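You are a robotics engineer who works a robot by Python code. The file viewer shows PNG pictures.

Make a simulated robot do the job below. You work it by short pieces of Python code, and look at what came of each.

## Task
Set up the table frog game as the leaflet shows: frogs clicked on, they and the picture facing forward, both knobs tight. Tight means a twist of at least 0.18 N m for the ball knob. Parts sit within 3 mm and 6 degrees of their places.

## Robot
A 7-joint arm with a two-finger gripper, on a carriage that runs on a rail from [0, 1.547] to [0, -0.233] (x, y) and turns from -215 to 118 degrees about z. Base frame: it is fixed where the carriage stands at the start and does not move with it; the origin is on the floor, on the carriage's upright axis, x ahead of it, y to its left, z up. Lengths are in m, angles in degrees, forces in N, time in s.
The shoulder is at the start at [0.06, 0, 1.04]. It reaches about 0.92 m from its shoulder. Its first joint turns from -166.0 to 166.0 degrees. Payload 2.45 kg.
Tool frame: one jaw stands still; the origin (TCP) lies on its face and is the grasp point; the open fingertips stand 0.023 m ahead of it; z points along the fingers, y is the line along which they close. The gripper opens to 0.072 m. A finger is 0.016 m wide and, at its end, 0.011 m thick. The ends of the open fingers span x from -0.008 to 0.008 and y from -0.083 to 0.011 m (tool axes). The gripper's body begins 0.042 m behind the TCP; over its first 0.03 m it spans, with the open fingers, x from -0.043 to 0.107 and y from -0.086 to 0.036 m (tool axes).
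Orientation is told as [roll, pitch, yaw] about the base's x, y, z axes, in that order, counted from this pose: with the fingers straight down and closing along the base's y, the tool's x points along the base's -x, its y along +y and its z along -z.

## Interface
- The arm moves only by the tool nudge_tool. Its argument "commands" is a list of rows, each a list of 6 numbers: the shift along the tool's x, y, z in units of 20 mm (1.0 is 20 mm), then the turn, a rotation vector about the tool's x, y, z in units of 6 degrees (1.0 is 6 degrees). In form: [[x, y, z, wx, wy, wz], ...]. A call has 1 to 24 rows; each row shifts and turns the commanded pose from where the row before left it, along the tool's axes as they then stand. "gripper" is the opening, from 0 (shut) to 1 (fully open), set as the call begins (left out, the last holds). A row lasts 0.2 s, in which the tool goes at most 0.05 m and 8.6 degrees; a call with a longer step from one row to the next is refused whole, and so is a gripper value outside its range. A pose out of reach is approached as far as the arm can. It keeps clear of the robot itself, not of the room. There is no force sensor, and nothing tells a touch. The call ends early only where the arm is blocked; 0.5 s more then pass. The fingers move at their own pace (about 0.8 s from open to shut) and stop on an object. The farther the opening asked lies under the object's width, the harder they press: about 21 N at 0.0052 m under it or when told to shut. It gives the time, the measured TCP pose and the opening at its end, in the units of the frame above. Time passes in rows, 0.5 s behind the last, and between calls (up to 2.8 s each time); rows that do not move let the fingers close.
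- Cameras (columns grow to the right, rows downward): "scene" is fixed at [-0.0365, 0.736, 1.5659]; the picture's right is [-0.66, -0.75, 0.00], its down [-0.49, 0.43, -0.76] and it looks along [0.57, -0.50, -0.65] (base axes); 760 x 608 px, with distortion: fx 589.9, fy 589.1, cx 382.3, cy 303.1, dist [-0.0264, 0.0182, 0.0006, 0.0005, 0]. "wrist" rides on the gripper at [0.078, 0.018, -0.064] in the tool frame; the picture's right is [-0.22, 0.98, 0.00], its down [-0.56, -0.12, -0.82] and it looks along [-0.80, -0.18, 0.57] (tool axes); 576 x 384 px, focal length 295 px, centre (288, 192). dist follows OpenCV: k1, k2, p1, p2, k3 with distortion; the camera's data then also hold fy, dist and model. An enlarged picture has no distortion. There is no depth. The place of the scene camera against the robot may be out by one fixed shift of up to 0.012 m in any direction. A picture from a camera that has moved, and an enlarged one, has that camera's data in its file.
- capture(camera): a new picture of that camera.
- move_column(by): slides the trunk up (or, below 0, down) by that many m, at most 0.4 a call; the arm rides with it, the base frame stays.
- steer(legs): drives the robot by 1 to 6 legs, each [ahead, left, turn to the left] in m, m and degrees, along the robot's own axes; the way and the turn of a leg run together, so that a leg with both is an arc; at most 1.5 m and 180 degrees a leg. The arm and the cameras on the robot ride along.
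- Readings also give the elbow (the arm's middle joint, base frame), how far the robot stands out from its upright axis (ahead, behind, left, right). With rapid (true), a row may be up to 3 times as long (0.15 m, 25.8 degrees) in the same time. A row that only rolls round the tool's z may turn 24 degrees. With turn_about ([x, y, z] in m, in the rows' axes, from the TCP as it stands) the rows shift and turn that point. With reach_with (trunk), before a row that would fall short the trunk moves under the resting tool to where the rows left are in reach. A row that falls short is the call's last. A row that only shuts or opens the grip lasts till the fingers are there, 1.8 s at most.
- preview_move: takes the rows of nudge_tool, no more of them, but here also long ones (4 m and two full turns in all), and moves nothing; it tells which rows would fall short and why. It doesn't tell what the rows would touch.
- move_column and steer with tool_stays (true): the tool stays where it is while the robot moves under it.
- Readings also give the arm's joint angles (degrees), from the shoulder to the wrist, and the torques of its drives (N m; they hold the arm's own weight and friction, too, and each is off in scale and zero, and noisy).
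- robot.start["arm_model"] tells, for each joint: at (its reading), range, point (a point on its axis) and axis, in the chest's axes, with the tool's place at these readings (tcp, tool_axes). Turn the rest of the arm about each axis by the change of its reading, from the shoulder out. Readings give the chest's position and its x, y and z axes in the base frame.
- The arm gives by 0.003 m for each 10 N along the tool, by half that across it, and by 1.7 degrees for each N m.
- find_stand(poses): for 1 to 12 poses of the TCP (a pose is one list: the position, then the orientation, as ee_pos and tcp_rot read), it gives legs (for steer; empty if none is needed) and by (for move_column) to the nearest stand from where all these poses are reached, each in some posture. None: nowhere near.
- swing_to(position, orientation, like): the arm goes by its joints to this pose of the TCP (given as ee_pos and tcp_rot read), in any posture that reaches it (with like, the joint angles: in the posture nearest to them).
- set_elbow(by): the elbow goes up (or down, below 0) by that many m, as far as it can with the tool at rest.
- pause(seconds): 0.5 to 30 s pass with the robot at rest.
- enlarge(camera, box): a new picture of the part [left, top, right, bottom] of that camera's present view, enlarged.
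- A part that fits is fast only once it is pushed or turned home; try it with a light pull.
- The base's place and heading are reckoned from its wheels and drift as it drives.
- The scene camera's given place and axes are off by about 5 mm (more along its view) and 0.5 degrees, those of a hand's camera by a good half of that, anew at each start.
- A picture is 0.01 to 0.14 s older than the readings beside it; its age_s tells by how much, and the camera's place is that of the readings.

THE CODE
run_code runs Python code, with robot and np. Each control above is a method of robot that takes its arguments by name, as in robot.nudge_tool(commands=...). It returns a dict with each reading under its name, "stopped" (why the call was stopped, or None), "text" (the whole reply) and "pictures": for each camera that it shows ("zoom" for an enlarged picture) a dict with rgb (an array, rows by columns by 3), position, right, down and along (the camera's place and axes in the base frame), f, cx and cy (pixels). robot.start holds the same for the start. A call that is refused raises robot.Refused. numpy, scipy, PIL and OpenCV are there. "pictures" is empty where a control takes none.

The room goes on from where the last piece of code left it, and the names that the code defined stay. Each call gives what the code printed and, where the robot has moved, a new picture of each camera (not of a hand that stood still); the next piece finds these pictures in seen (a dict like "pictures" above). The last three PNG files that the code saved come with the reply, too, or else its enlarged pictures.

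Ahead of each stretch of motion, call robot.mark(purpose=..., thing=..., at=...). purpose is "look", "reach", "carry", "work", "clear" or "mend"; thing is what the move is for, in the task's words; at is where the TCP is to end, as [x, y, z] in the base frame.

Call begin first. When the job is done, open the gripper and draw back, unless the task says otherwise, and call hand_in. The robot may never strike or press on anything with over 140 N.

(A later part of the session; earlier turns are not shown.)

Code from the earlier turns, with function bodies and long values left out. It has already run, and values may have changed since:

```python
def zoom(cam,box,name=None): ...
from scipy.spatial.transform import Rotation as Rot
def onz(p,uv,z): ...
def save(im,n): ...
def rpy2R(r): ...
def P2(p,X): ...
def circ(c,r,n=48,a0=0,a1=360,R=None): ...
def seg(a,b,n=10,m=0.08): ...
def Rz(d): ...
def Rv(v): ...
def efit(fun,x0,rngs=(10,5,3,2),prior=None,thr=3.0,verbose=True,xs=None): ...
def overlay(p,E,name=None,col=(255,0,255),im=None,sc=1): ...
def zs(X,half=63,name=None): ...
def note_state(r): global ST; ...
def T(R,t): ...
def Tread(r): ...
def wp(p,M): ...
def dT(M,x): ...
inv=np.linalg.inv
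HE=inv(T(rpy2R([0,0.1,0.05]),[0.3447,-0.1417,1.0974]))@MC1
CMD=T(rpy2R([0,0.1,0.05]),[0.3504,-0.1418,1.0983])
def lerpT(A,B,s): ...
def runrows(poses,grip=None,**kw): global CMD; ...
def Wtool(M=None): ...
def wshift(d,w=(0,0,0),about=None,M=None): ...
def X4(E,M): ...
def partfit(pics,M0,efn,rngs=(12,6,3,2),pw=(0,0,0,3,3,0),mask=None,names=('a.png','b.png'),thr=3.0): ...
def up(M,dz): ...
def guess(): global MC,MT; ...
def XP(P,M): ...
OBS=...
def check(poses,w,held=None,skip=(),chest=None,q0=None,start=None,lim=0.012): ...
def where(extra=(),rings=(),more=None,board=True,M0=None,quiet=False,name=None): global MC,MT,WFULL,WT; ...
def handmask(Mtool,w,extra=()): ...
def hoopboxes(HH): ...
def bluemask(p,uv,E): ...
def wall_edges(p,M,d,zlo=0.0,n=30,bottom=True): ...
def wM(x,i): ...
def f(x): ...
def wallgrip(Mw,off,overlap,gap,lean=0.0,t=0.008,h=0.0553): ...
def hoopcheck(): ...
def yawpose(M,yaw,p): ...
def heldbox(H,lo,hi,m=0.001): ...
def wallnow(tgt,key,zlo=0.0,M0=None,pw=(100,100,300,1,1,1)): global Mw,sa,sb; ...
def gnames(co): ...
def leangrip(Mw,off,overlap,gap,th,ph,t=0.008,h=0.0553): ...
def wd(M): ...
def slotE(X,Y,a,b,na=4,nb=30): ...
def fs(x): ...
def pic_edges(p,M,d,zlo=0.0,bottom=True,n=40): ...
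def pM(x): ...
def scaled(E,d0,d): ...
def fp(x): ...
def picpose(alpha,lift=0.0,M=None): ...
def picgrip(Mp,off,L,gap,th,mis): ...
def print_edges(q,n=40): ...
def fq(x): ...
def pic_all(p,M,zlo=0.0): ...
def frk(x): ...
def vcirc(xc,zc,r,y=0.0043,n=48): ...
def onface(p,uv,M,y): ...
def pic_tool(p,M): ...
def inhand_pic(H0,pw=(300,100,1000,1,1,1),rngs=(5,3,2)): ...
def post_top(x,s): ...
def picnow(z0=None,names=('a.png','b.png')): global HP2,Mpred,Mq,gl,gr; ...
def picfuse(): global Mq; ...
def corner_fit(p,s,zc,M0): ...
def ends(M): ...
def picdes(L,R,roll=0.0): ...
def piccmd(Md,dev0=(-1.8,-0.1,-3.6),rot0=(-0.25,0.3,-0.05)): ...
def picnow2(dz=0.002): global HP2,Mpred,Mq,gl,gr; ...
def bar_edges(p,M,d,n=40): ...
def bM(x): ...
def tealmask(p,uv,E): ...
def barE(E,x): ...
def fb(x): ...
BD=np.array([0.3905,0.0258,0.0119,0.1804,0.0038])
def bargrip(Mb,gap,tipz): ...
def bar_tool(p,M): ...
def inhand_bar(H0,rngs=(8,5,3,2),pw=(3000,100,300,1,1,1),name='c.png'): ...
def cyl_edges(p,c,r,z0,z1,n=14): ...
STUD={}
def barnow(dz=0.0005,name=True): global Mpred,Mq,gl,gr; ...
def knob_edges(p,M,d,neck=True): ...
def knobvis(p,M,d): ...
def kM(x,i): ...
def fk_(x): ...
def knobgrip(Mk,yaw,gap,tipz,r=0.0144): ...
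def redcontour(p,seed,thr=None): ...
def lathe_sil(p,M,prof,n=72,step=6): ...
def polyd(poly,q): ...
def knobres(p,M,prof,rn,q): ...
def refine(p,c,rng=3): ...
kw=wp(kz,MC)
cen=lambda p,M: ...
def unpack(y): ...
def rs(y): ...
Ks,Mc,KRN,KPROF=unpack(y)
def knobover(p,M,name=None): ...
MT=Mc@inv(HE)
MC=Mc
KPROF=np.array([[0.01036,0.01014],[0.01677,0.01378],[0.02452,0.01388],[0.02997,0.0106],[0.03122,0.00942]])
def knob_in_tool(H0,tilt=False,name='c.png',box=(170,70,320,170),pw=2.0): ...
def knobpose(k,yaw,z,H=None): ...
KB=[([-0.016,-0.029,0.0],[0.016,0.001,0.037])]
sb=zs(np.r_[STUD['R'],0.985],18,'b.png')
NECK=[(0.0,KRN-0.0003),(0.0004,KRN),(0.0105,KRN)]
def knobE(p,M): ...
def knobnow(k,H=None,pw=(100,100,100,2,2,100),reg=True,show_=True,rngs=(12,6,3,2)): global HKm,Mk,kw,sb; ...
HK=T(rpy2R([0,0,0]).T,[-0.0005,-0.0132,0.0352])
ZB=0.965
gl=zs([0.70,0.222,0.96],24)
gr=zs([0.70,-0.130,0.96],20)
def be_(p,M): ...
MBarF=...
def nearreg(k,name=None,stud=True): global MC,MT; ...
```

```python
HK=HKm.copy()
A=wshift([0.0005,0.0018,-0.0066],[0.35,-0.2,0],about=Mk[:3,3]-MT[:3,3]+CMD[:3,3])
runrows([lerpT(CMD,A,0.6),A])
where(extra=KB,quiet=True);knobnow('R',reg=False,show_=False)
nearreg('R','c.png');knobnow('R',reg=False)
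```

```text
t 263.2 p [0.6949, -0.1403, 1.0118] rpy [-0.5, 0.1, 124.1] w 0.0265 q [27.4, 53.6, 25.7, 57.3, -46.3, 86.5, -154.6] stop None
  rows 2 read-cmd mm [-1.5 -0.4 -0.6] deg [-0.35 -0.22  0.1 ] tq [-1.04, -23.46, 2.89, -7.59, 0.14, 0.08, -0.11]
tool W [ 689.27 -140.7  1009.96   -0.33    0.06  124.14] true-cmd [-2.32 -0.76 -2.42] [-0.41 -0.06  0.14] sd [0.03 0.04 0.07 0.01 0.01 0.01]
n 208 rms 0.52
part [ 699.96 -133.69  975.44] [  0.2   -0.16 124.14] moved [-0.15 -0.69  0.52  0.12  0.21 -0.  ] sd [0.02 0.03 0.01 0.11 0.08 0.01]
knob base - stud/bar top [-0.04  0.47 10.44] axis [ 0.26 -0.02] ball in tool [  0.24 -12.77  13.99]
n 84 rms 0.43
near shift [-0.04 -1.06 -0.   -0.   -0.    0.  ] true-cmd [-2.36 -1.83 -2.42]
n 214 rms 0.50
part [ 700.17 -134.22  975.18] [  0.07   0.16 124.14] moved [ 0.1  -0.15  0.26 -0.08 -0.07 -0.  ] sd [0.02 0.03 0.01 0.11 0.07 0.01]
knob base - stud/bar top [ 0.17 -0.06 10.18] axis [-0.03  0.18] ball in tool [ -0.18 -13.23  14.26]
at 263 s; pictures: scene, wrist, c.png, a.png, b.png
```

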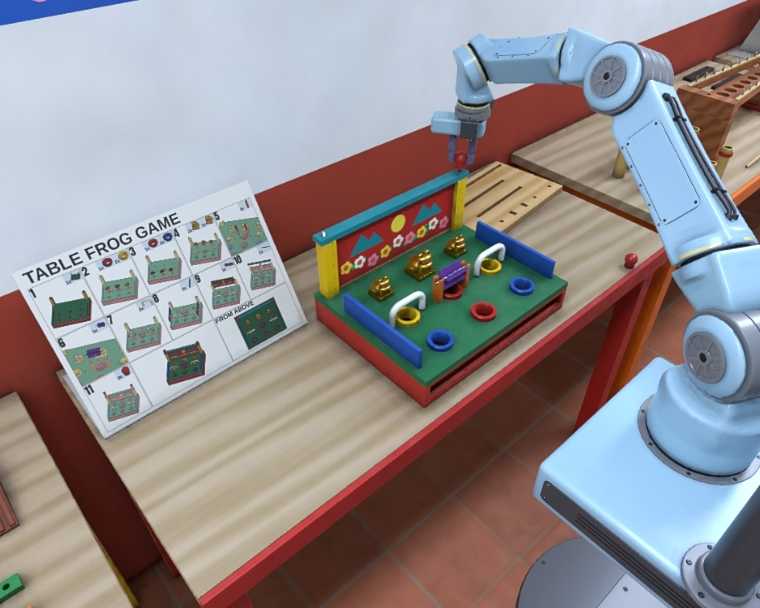

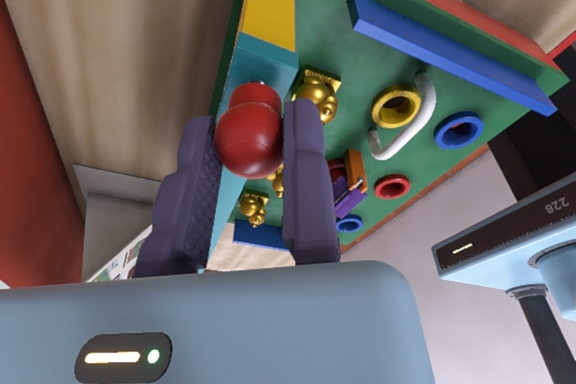

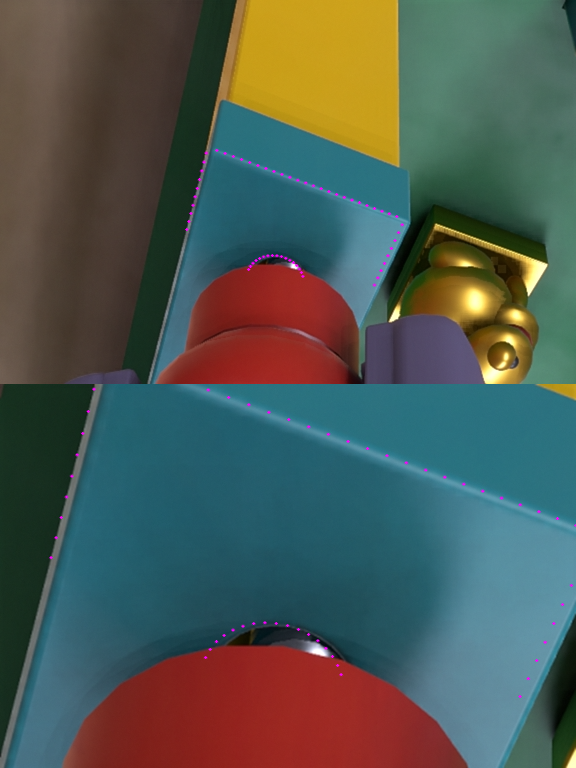

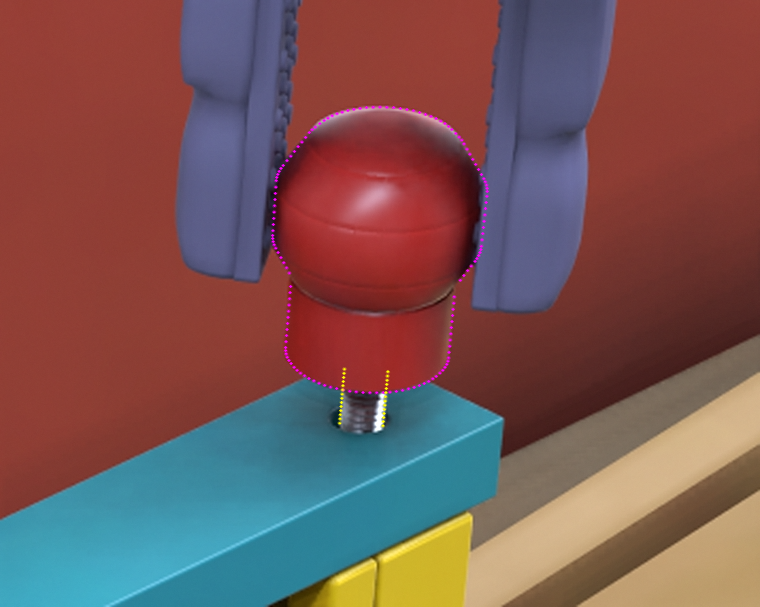

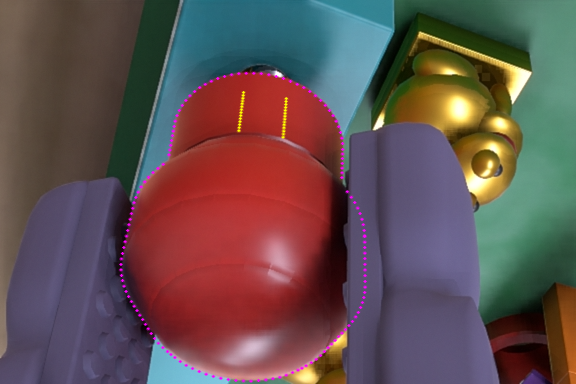

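```python
HK=HKm.copy()
runrows([up(CMD,-0.002),up(CMD,-0.0036),up(CMD,-0.0048)])
where(extra=KB,quiet=True);knobnow('R',reg=False)
```

```text
t 264.0 p [0.6948, -0.1407, 1.0071] rpy [-0.4, 0.0, 124.1] w 0.0265 q [27.5, 53.9, 25.7, 57.7, -46.2, 85.7, -154.1] stop None
  rows 3 read-cmd mm [-1.6 -0.8 -0.5] deg [-0.33 -0.08  0.1 ] tq [-1.51, -24.19, 3.41, -7.82, 0.22, -0.17, -0.09]
tool W [ 688.94 -141.36 1004.66   -0.25    0.06  124.08] true-cmd [-2.66 -1.43 -2.91] [-0.47  0.01  0.08] sd [0.02 0.03 0.06 0.01 0.01 0.01]
n 221 rms 0.44
part [ 699.79 -134.01  969.82] [  0.22  -0.08 124.08] moved [-0.06 -0.15 -0.04  0.18  0.2  -0.  ] sd [0.01 0.02 0.01 0.08 0.05 0.  ]
knob base - stud/bar top [-0.21  0.15  4.82] axis [0.23 0.06] ball in tool [  0.   -13.13  14.3 ]
at 264 s; pictures: scene, wrist, a.png, b.png
```

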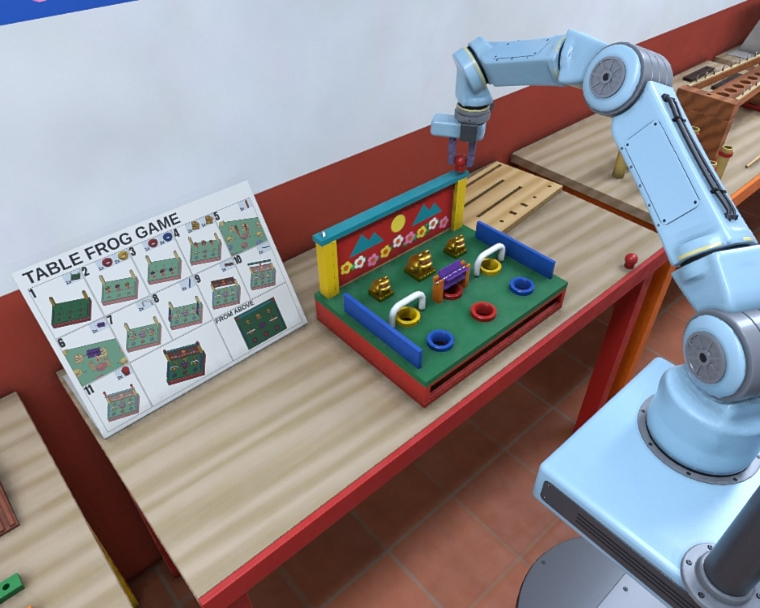

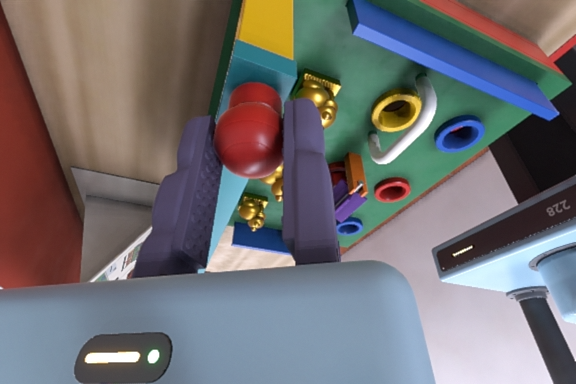

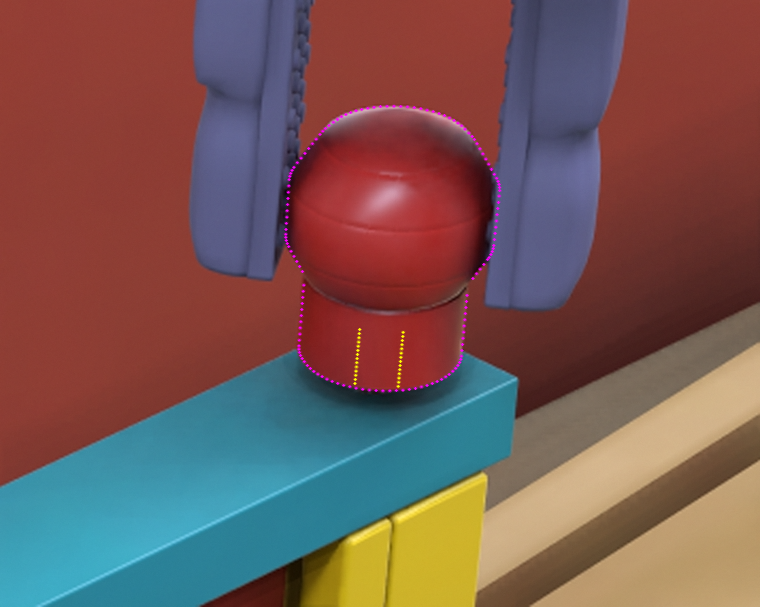

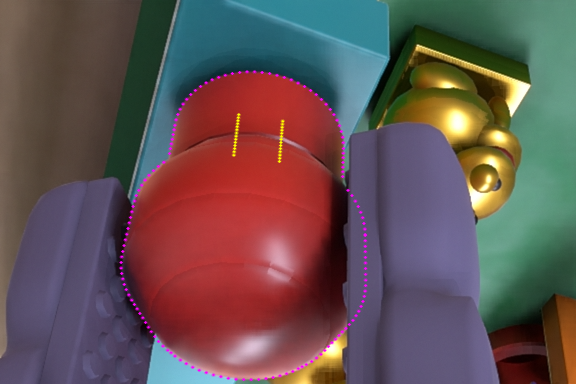

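```python
runrows([up(CMD,-0.0018),up(CMD,-0.0034)])
where(extra=KB,quiet=True);knobnow('R',reg=False)
```

```text
t 264.6 p [0.6948, -0.1407, 1.0071] rpy [-0.4, 0.1, 124.1] w 0.0265 q [27.5, 53.9, 25.7, 57.7, -46.2, 85.6, -154.1] stop None
  rows 2 read-cmd mm [-1.6 -0.8  2.9] deg [-0.41 -0.14  0.1 ] tq [-1.19, -20.97, 2.61, -6.05, 0.23, -0.11, -0.1]
tool W [ 688.93 -141.35 1004.63   -0.28    0.1   124.08] true-cmd [-2.67 -1.41  0.45] [-0.48 -0.04  0.08] sd [0.02 0.04 0.06 0.01 0.01 0.01]
n 222 rms 0.42
part [ 699.76 -133.97  969.68] [  0.16  -0.07 124.08] moved [-0.11 -0.12 -0.15  0.22  0.19 -0.  ] sd [0.01 0.02 0.01 0.08 0.05 0.  ]
knob base - stud/bar top [-0.24  0.19  4.68] axis [0.18 0.03] ball in tool [ -0.04 -13.09  14.41]
at 265 s; pictures: scene, wrist, a.png, b.png
```

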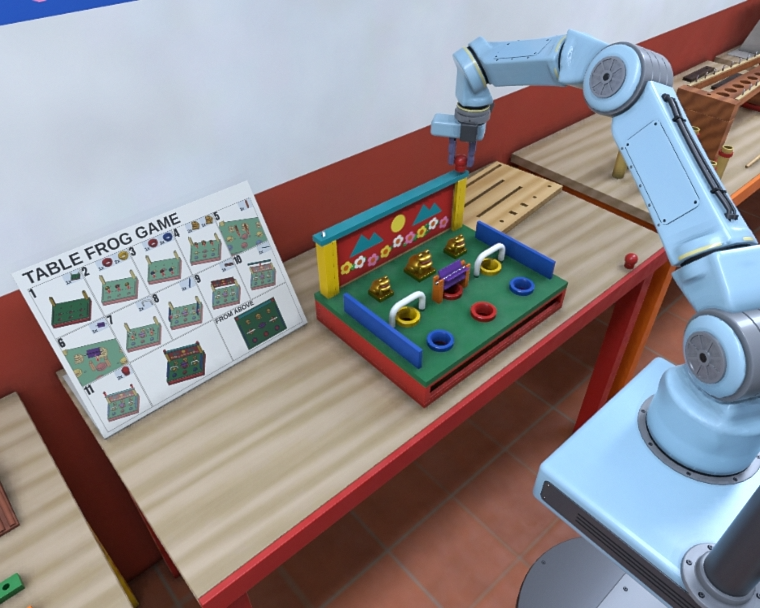

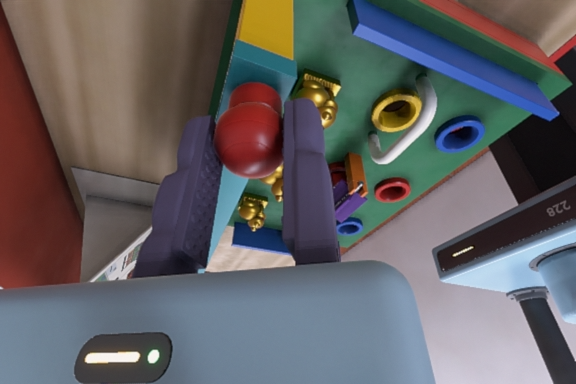

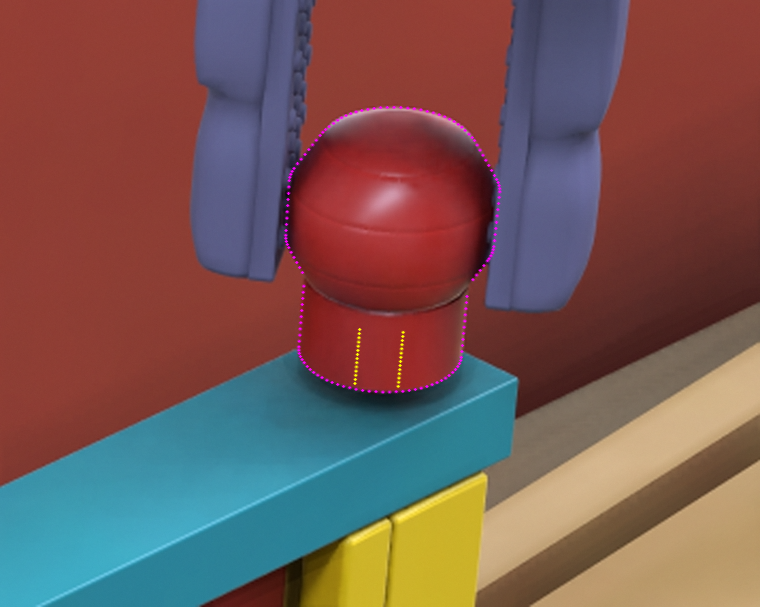

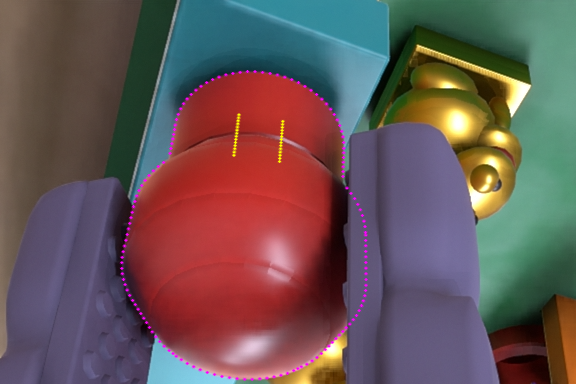

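```python
PIV=np.array([-0.0001,-0.0132,0.0])
def rollrows(deg,step=24.0,ease=True):
    a=abs(deg);s=np.sign(deg)
    if ease and a>2.5*step:
        n=int(np.ceil((a-step)/step));st=[step/2]+[(a-step)/n]*n+[step/2]
    else:
        n=int(np.ceil(a/step));st=[a/n]*n
    return [[0,0,0,0,0,round(float(s*v/6),5)] for v in st]
def applyrows(M,rows,piv):
    out=[];piv=np.array(piv,float)
    for r in rows:
        M=M@T(np.eye(3),piv+np.array(r[:3])*0.02)@T(Rv(np.array(r[3:])*6),[0,0,0])@T(np.eye(3),-piv);out.append(M)
    return out
def runpiv(rows,piv,grip=None):
    global CMD
    a=dict(commands=rows,turn_about=[float(v) for v in piv])
    if grip is not None: a['gripper']=float(np.clip(grip/0.072,0,1))
    r=note_state(robot.nudge_tool(**a));CMD=applyrows(CMD,rows,piv)[-1];M=Tread(r)
    print('  rows',len(rows),'read-cmd mm',((M[:3,3]-CMD[:3,3])*1000).round(1),'deg',np.degrees(Rot.from_matrix(M[:3,:3]@CMD[:3,:3].T).as_rotvec()).round(2),'tq',r['joint torques'])
    if r['stopped']: print(r['text']);raise RuntimeError('stopped')
    return r
rows=rollrows(312,20);print(len(rows))
m=check(applyrows(CMD,rows,PIV),0.0265,lim=0.03)
try: print(robot.preview_move(commands=rows,turn_about=PIV.tolist())['text'][:500])
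except Exception as e: print('ERR',e)
```

```text
17
17 rows; ik err 0.0000 q end [ 19.  55.   6.  52. -29.  87. 148.] min q4 47 min|q6| 83 q7 range -149.0 148.0
  close: [(('mov', 'studR'), np.float64(8.6), 8), (('fix', 'studR'), np.float64(8.6), 0), (('mov', 'topbar'), np.float64(16.1), 9), (('fix', 'topbar'), np.float64(16.1), 0), (('mov', 'postR'), np.float64(28.1), 8), (('fix', 'postR'), np.float64(28.1), 1), (('fix', 'picture'), np.float64(28.4), 5), (('mov', 'picture'), np.float64(28.4), 14)]
every row is in reach
at 265 s; pictures: scene, wrist
```

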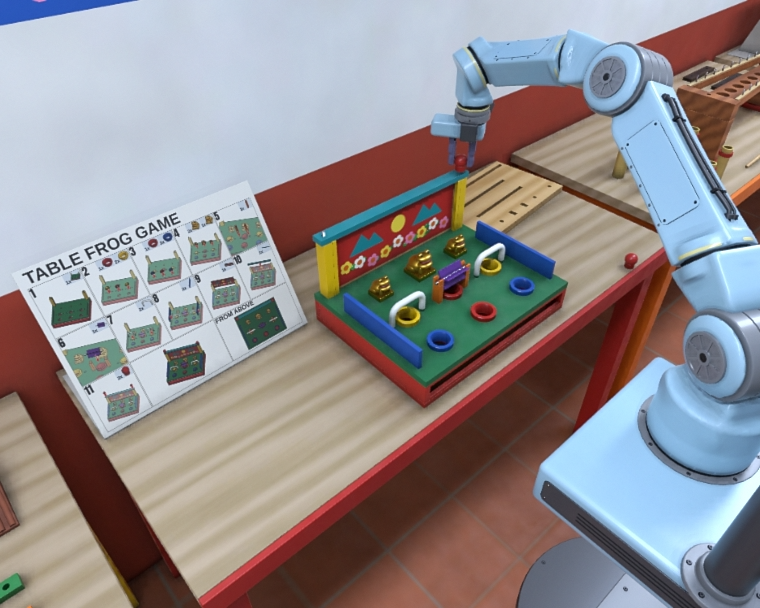

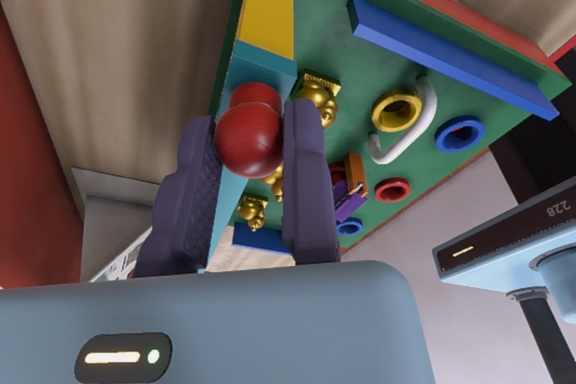

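```python
robot.mark(purpose='work',thing='ball knob',at=list(applyrows(CMD,rows,PIV)[-1][:3,3]))
runpiv(rows,PIV)
def knobz(k,name='a.png',z0=None):
    """height of the knob's base over the bar, from the scene camera, knob on the stud's axis"""
    global sb,KZ
    sb=zs(np.r_[STUD[k],ZB+0.012],18);z0=KZ if z0 is None else z0
    M0=T(np.eye(3),np.r_[STUD[k],ZB+z0]);E=knobE(sb,M0);hm=handmask(guess(),ST['grip_width']);E=E[hm(sb,None,X4(E,M0))]
    rt=np.array(sb['right'])*[1,1,0];rt/=np.linalg.norm(rt)
    f=lambda x:[(sb,X4(E,T(np.eye(3),M0[:3,3]+rt*x[1]+[0,0,x[0]])))]
    x=efit(f,np.zeros(2),rngs=(16,8,4,2),verbose=False);KZ=z0+x[0]
    print('knob base over bar %.2f mm, sideways %.2f, n %d'%(KZ*1000,x[1]*1000,efit.obs[0][2].sum()))
    if name: overlay(sb,f(x)[0][1],name)
    return KZ
knobz('R',z0=0.004)
```

```text
Traceback (most recent call last):
  File "code209", line 3, in <module>
    runpiv(rows,PIV)
    ~~~~~~^^^^^^^^^^
  File "code208", line 19, in runpiv
    r=note_state(robot.nudge_tool(**a));CMD=applyrows(CMD,rows,piv)[-1];M=Tread(r)
                 ~~~~~~~~~~~~~~~~^^^^^
Refused: row 1 steps farther than a row can; nothing moved
at 265 s; pictures: scene, wrist
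```

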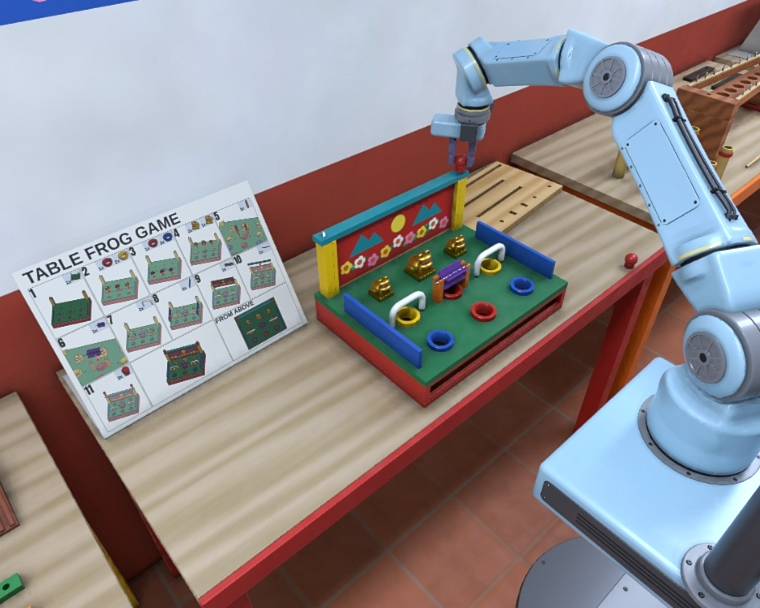

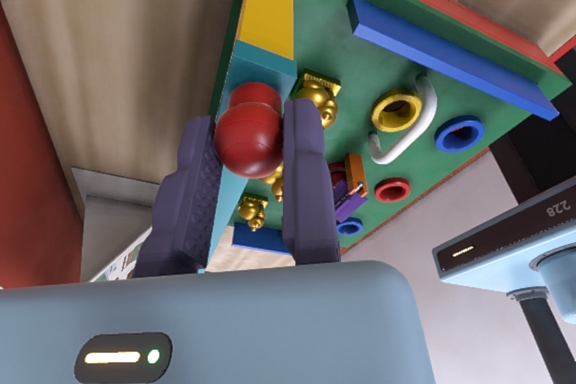

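```python
def knobz(k,name='a.png',z0=None):
    """height of the knob's base over the bar, from the scene camera, knob on the stud's axis"""
    global sb,KZ
    sb=zs(np.r_[STUD[k],ZB+0.012],18);z0=KZ if z0 is None else z0
    M0=T(np.eye(3),np.r_[STUD[k],ZB+z0]);E=knobE(sb,M0);Mg=guess().copy();Mg[:3,3]+=[-0.002,-0.001,-0.001];hm=handmask(Mg,ST['grip_width']);E=E[hm(sb,None,X4(E,M0))]
    rt=np.array(sb['right'])*[1,1,0];rt/=np.linalg.norm(rt)
    f=lambda x:[(sb,X4(E,T(np.eye(3),M0[:3,3]+rt*x[1]+[0,0,x[0]])))]
    x=efit(f,np.zeros(2),rngs=(16,8,4,2),verbose=False);KZ=z0+x[0]
    print('knob base over bar %.2f mm, sideways %.2f, n %d'%(KZ*1000,x[1]*1000,efit.obs[0][2].sum()))
    if name: overlay(sb,f(x)[0][1],name)
    return KZ
knobz('R',z0=0.0046,name=None)
rows=rollrows(204,8.5,ease=False)
runpiv(rows,PIV)
knobz('R')
```

```text
knob base over bar 4.53 mm, sideways 0.07, n 124
t 269.8 p [0.7181, -0.1296, 1.0051] rpy [0.5, 0.1, -80.0] w 0.0265 q [9.7, 56.6, -14.1, 49.2, -13.8, 89.4, 32.8] stop None
  rows 24 read-cmd mm [-2.2  0.5  0.7] deg [-0.36 -0.23 -0.  ] tq [0.8, -23.56, -2.66, -6.79, -0.23, -0.46, -0.12]
knob base over bar 3.99 mm, sideways -0.04, n 103
at 270 s; pictures: scene, wrist, a.png
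```

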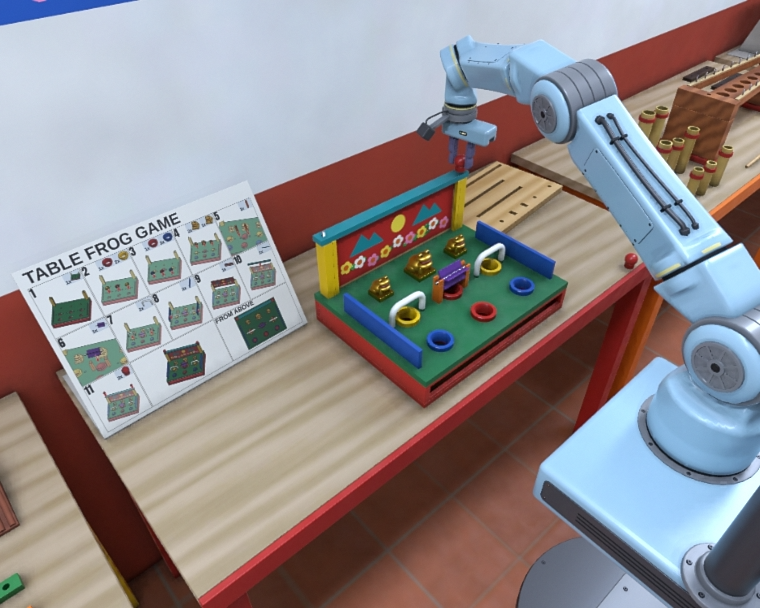

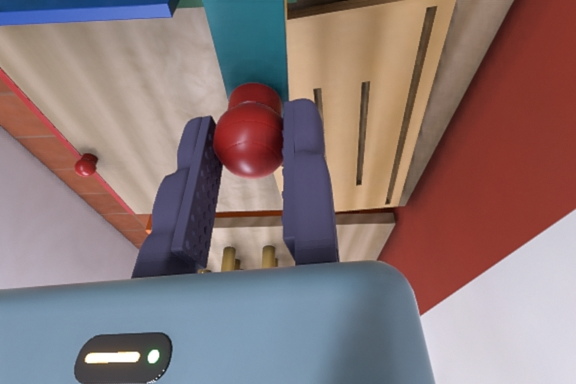

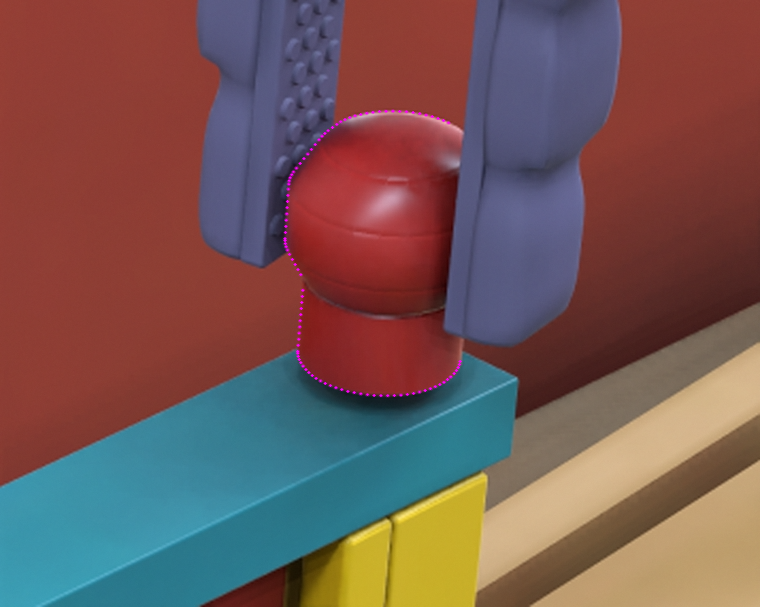

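```python
def screwrows(deg,step,dz):
    rows=rollrows(deg,step,ease=False)
    for r in rows: r[2]=round(dz/len(rows)/0.02,6)
    return rows
rows=screwrows(127.5,8.5,0.0008)
robot.mark(purpose='work',thing='ball knob',at=list(applyrows(CMD,rows,PIV)[-1][:3,3]))
runpiv(rows,PIV)
knobz('R')
```

```text
t 273.3 p [0.6985, -0.1442, 1.0038] rpy [-0.6, 0.3, 152.4] w 0.0265 q [-0.5, 59.0, -44.3, 55.5, 11.0, 92.4, 144.4] stop None
  rows 15 read-cmd mm [-2.8  0.   0.4] deg [-0.16 -0.29 -0.1 ] tq [-0.57, -20.47, -3.64, -4.62, 0.28, 0.27, -0.05]
knob base over bar 3.59 mm, sideways 0.12, n 109
at 273 s; pictures: scene, wrist, a.png
```

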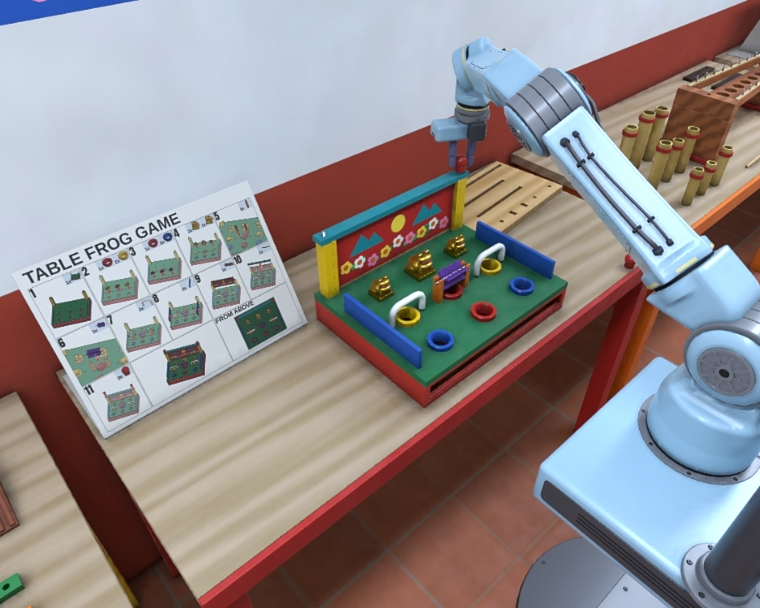

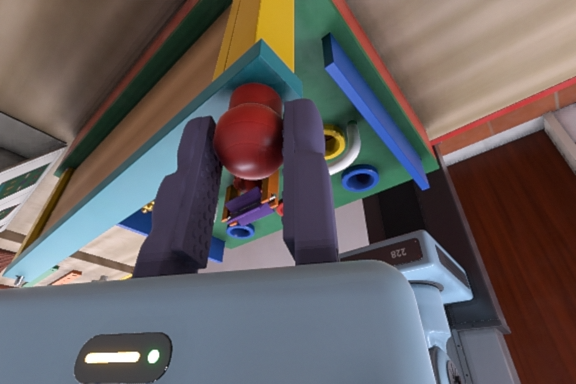

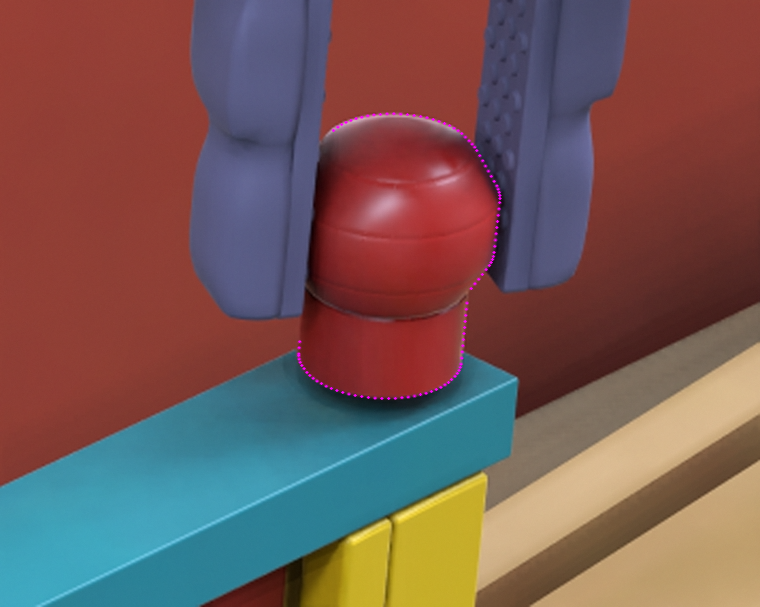

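```python
def backrows(deg,gap=0.0035,dz=0.0,back=None,step=22.0):
    back=gap if back is None else back
    rows=[[0]*6,[0,gap/0.02,0,0,0,0]]+rollrows(-deg,step)+[[0]*6,[0,-back/0.02,0,0,0,0]]
    rows[1][2]=dz/0.02
    return rows
def runpiv(rows,piv,grip=None,rapid=False):
    global CMD
    a=dict(commands=[[float(v) for v in r] for r in rows],turn_about=[float(v) for v in piv])
    if grip is not None: a['gripper']=float(np.clip(grip/0.072,0,1))
    if rapid: a['rapid']=True
    r=note_state(robot.nudge_tool(**a));CMD=applyrows(CMD,rows,piv)[-1];M=Tread(r)
    print('  rows',len(rows),'read-cmd mm',((M[:3,3]-CMD[:3,3])*1000).round(1),'deg',np.degrees(Rot.from_matrix(M[:3,:3]@CMD[:3,:3].T).as_rotvec()).round(2),'tq',r['joint torques'])
    if r['stopped']: print(r['text']);raise RuntimeError('stopped')
    return r
rows=backrows(331.5,0.004,dz=-0.001,back=0.0035);piv=PIV+[0,-0.004,0];print(len(rows))
robot.mark(purpose='reach',thing='ball knob',at=list(applyrows(CMD,rows,piv)[-1][:3,3]))
runpiv(rows,piv,grip=0.037,rapid=True)
HK=knob_in_tool(T(rpy2R([0,0,0]).T,[0,-0.014,0.0335]),box=(175,78,331,182))
knobz('R')
```

```text
21
t 278.0 p [0.694, -0.1404, 1.0036] rpy [-0.4, -0.1, 123.6] w 0.0369 q [28.1, 54.2, 26.9, 58.2, -47.2, 85.3, -152.9] stop None
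  rows 21 read-cmd mm [-2.  -0.2 -0.8] deg [-0.24 -0.02 -0.4 ] tq [-1.64, -23.55, 3.21, -7.64, 0.2, -0.2, -0.12]
ball in tool [ -1.01 -14.22  14.28] axis tilt (deg to x,y) [ 0. -0.] n 153 med 1.25
knob base over bar 3.63 mm, sideways -0.05, n 127
at 278 s; pictures: scene, wrist, c.png, a.png
```

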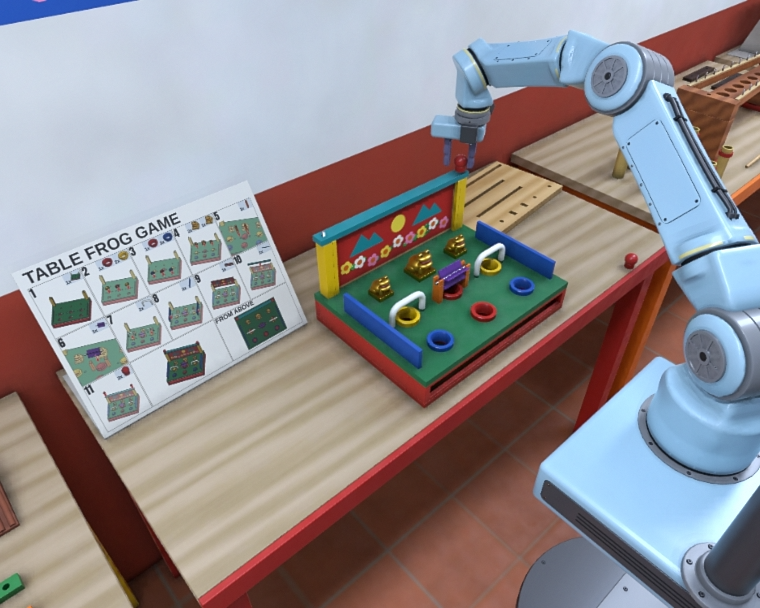

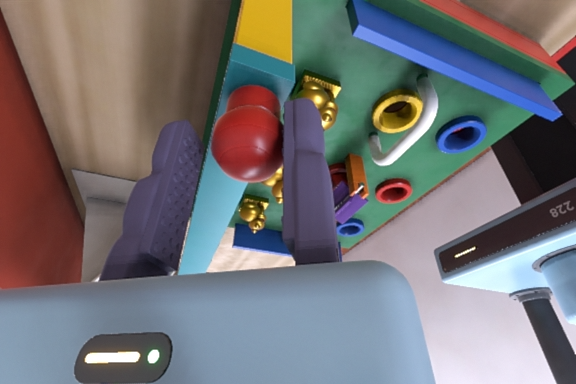

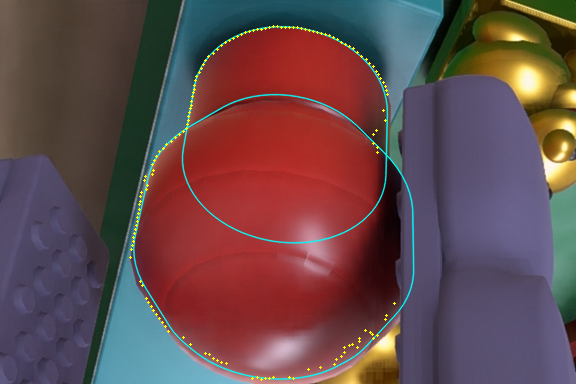

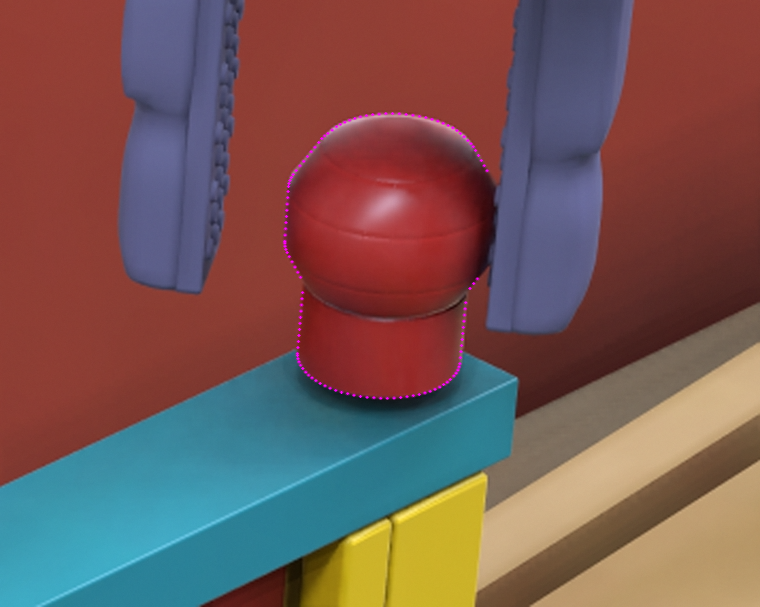

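```python
def fwdrows(deg,shift=0.0006,n=21):
    w=np.r_[0.5,np.ones(n-2),0.5];w/=w.sum()
    rows=[[0]*6,[0,-shift/0.02,0,0,0,0]]+[[0,0,deg/360*0.001*v/0.02,0,0,deg*v/6] for v in w]
    return rows
rows=fwdrows(335)
robot.mark(purpose='work',thing='ball knob',at=list(applyrows(CMD,rows,PIV)[-1][:3,3]))
runpiv(rows,PIV,grip=0.0,rapid=True)
knobz('R',z0=KZ-0.0009)
```

```text
t 283.4 p [0.6979, -0.1435, 1.0024] rpy [0.0, 0.2, 148.7] w 0.027 q [-0.7, 58.9, -44.1, 55.9, 10.3, 92.1, 148.2] stop None
  rows 23 read-cmd mm [-2.8  0.3 -1. ] deg [-0.65  0.08 -0.3 ] tq [-0.94, -25.57, -4.76, -6.87, 0.28, 0.05, -0.11]
knob base over bar 2.69 mm, sideways 0.05, n 112
at 283 s; pictures: scene, wrist, a.png
```

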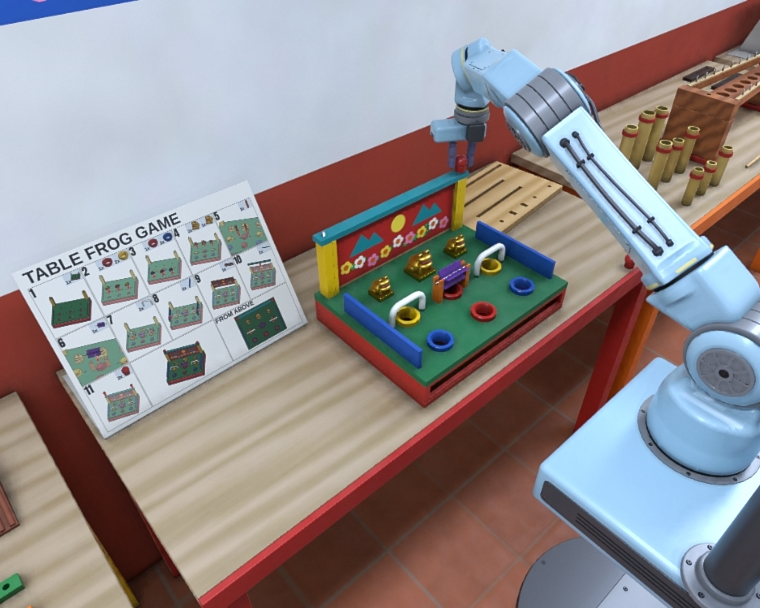

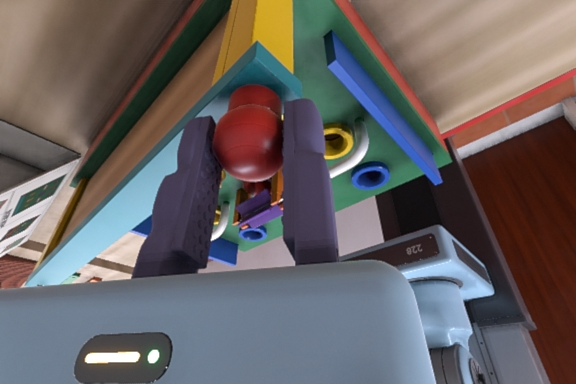

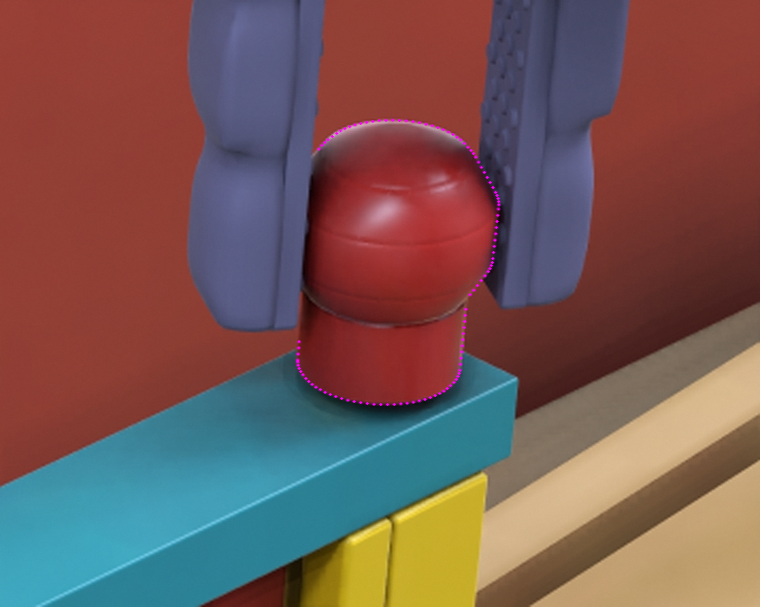

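```python
def cycle(k,deg=335,back=None):
    back=deg if back is None else back
    rows=backrows(back,0.004,back=0.0035);piv=PIV+[0,-0.004,0]
    robot.mark(purpose='reach',thing='ball knob',at=list(applyrows(CMD,rows,piv)[-1][:3,3]))
    runpiv(rows,piv,grip=0.037,rapid=True)
    z0=KZ;knobz(k,name=None);assert abs(KZ-z0)<0.0003
    rows=fwdrows(deg,0.0005)
    robot.mark(purpose='work',thing='ball knob',at=list(applyrows(CMD,rows,PIV)[-1][:3,3]))
    runpiv(rows,PIV,grip=0.0,rapid=True)
    z0=KZ;knobz(k,z0=KZ-deg/360000);return z0-KZ
d=cycle('R');assert abs(d-0.00093)<0.0002
d=cycle('R');print(d)
```

```text
t 288.2 p [0.6938, -0.141, 1.0044] rpy [-0.4, 0.0, 123.7] w 0.0369 q [27.7, 53.9, 26.0, 58.1, -46.5, 85.3, -153.5] stop None
  rows 21 read-cmd mm [-2.3 -0.8  1. ] deg [-0.33 -0.08 -0.3 ] tq [-0.91, -23.28, 2.8, -7.25, 0.18, -0.01, -0.05]
knob base over bar 2.72 mm, sideways -0.05, n 129
t 293.7 p [0.6977, -0.1446, 1.0037] rpy [-0.2, 0.4, 148.9] w 0.0268 q [-0.9, 59.1, -44.9, 56.0, 11.3, 92.3, 147.5] stop None
  rows 23 read-cmd mm [-3.  -0.8  1.2] deg [-0.58 -0.2  -0.1 ] tq [0.3, -23.88, -4.8, -5.36, -0.04, 0.02, -0.2]
knob base over bar 1.79 mm, sideways 0.05, n 114
t 298.5 p [0.6933, -0.141, 1.0037] rpy [-0.4, 0.0, 124.0] w 0.0366 q [27.8, 54.2, 26.3, 57.9, -46.8, 85.5, -153.6] stop None
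  rows 21 read-cmd mm [-2.8 -0.9  1.2] deg [-0.33 -0.08 -0.  ] tq [-0.99, -23.57, 2.91, -7.13, 0.22, -0.19, -0.06]
knob base over bar 1.80 mm, sideways -0.05, n 129
t 303.9 p [0.6992, -0.1446, 1.0035] rpy [-0.6, 0.3, 148.9] w 0.0267 q [-0.8, 59.0, -44.6, 56.0, 11.2, 92.1, 147.6] stop None
  rows 23 read-cmd mm [-1.5 -0.8  1.9] deg [-0.19 -0.32 -0.1 ] tq [-0.26, -24.07, -4.73, -5.77, 0.01, 0.11, -0.18]
knob base over bar 0.85 mm, sideways 0.09, n 116
0.0009481714891608394
at 304 s; pictures: scene, wrist, a.png
```

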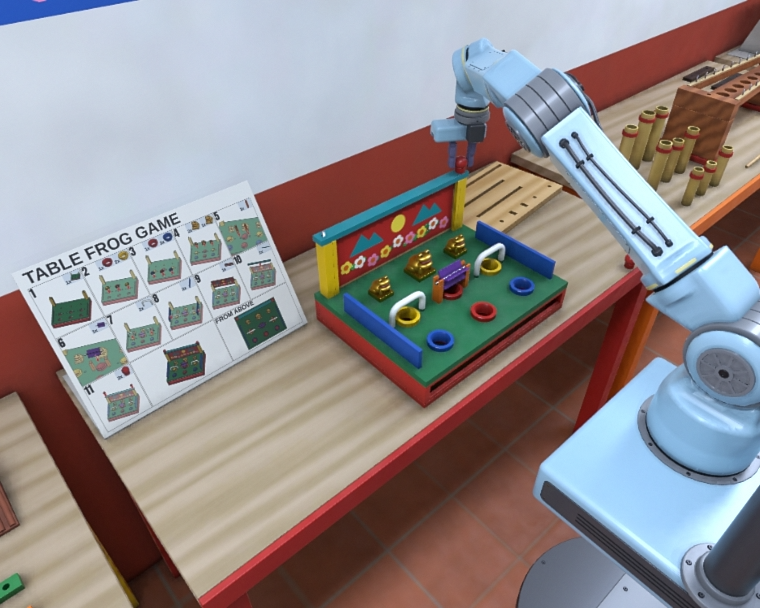

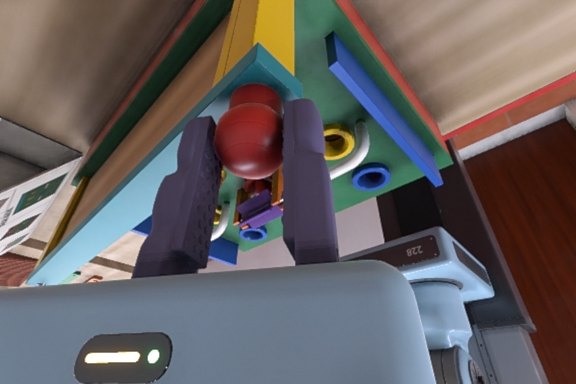

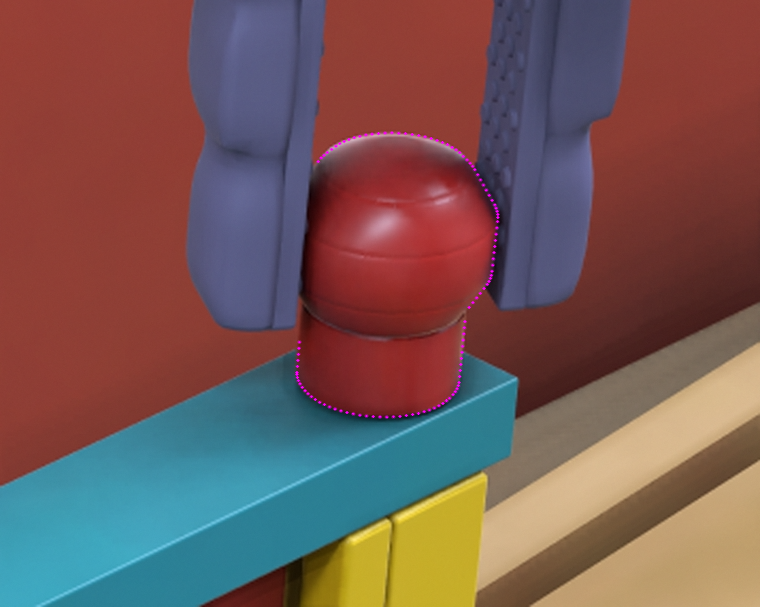

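```python
rows=backrows(335,0.004,dz=0.0016,back=0.0035);piv=PIV+[0,-0.004,0]
robot.mark(purpose='reach',thing='ball knob',at=list(applyrows(CMD,rows,piv)[-1][:3,3]))
runpiv(rows,piv,grip=0.037,rapid=True)
knobz('R',name=None);where(extra=KB,quiet=True);HK=T(rpy2R([0,0,0]).T,[0,-0.0139,0.034]);knobnow('R',reg=False,show_=False)
rows=[[0]*6,[0,-0.0005/0.02,0,0,0,0]]+rollrows(187,8.5,ease=False)
robot.mark(purpose='work',thing='ball knob',at=list(applyrows(CMD,rows,PIV)[-1][:3,3]))
runpiv(rows,PIV,grip=0.0)
knobz('R',z0=KZ-0.0004)
KW=[zoom('wrist',[200,78,305,148],'b.png')]
```

```text
t 308.8 p [0.6938, -0.1422, 1.001] rpy [-0.1, 0.0, 123.9] w 0.0366 q [28.0, 54.4, 26.9, 57.9, -47.5, 85.8, -153.4] stop None
  rows 21 read-cmd mm [-2.3 -2.1  1. ] deg [-0.49  0.17 -0.1 ] tq [-1.64, -23.75, 3.47, -6.87, 0.36, -0.06, -0.06]
knob base over bar 0.86 mm, sideways -0.06, n 129
tool W [ 688.43 -141.28 1000.32    0.     -0.1   124.  ] true-cmd [-2.85 -1.17  0.34] [-0.47  0.31  0.  ] sd [0.02 0.04 0.07 0.01 0.01 0.01]
n 239 rms 0.43
part [ 699.74 -133.94  965.99] [  0.27  -0.16 124.  ] moved [-0.18 -0.48 -0.33 -0.1   0.26  0.  ] sd [0.01 0.02 0.01 0.08 0.05 0.  ]
knob base - stud/bar top [-0.26  0.21  0.99] axis [0.32 0.01] ball in tool [  0.32 -13.57  13.73]
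t 314.3 p [0.7174, -0.1277, 1.0023] rpy [0.3, 0.2, -62.8] w 0.027 q [11.4, 56.3, -9.0, 49.7, -17.8, 88.5, 18.1] stop None
  rows 24 read-cmd mm [-1.7 -1.4  2.1] deg [-0.24  0.07  0.2 ] tq [-1.49, -24.2, -0.71, -7.52, 0.29, -0.24, 0.03]
knob base over bar 0.51 mm, sideways -0.01, n 116
at 314 s; pictures: scene, wrist, a.png, b.png
```

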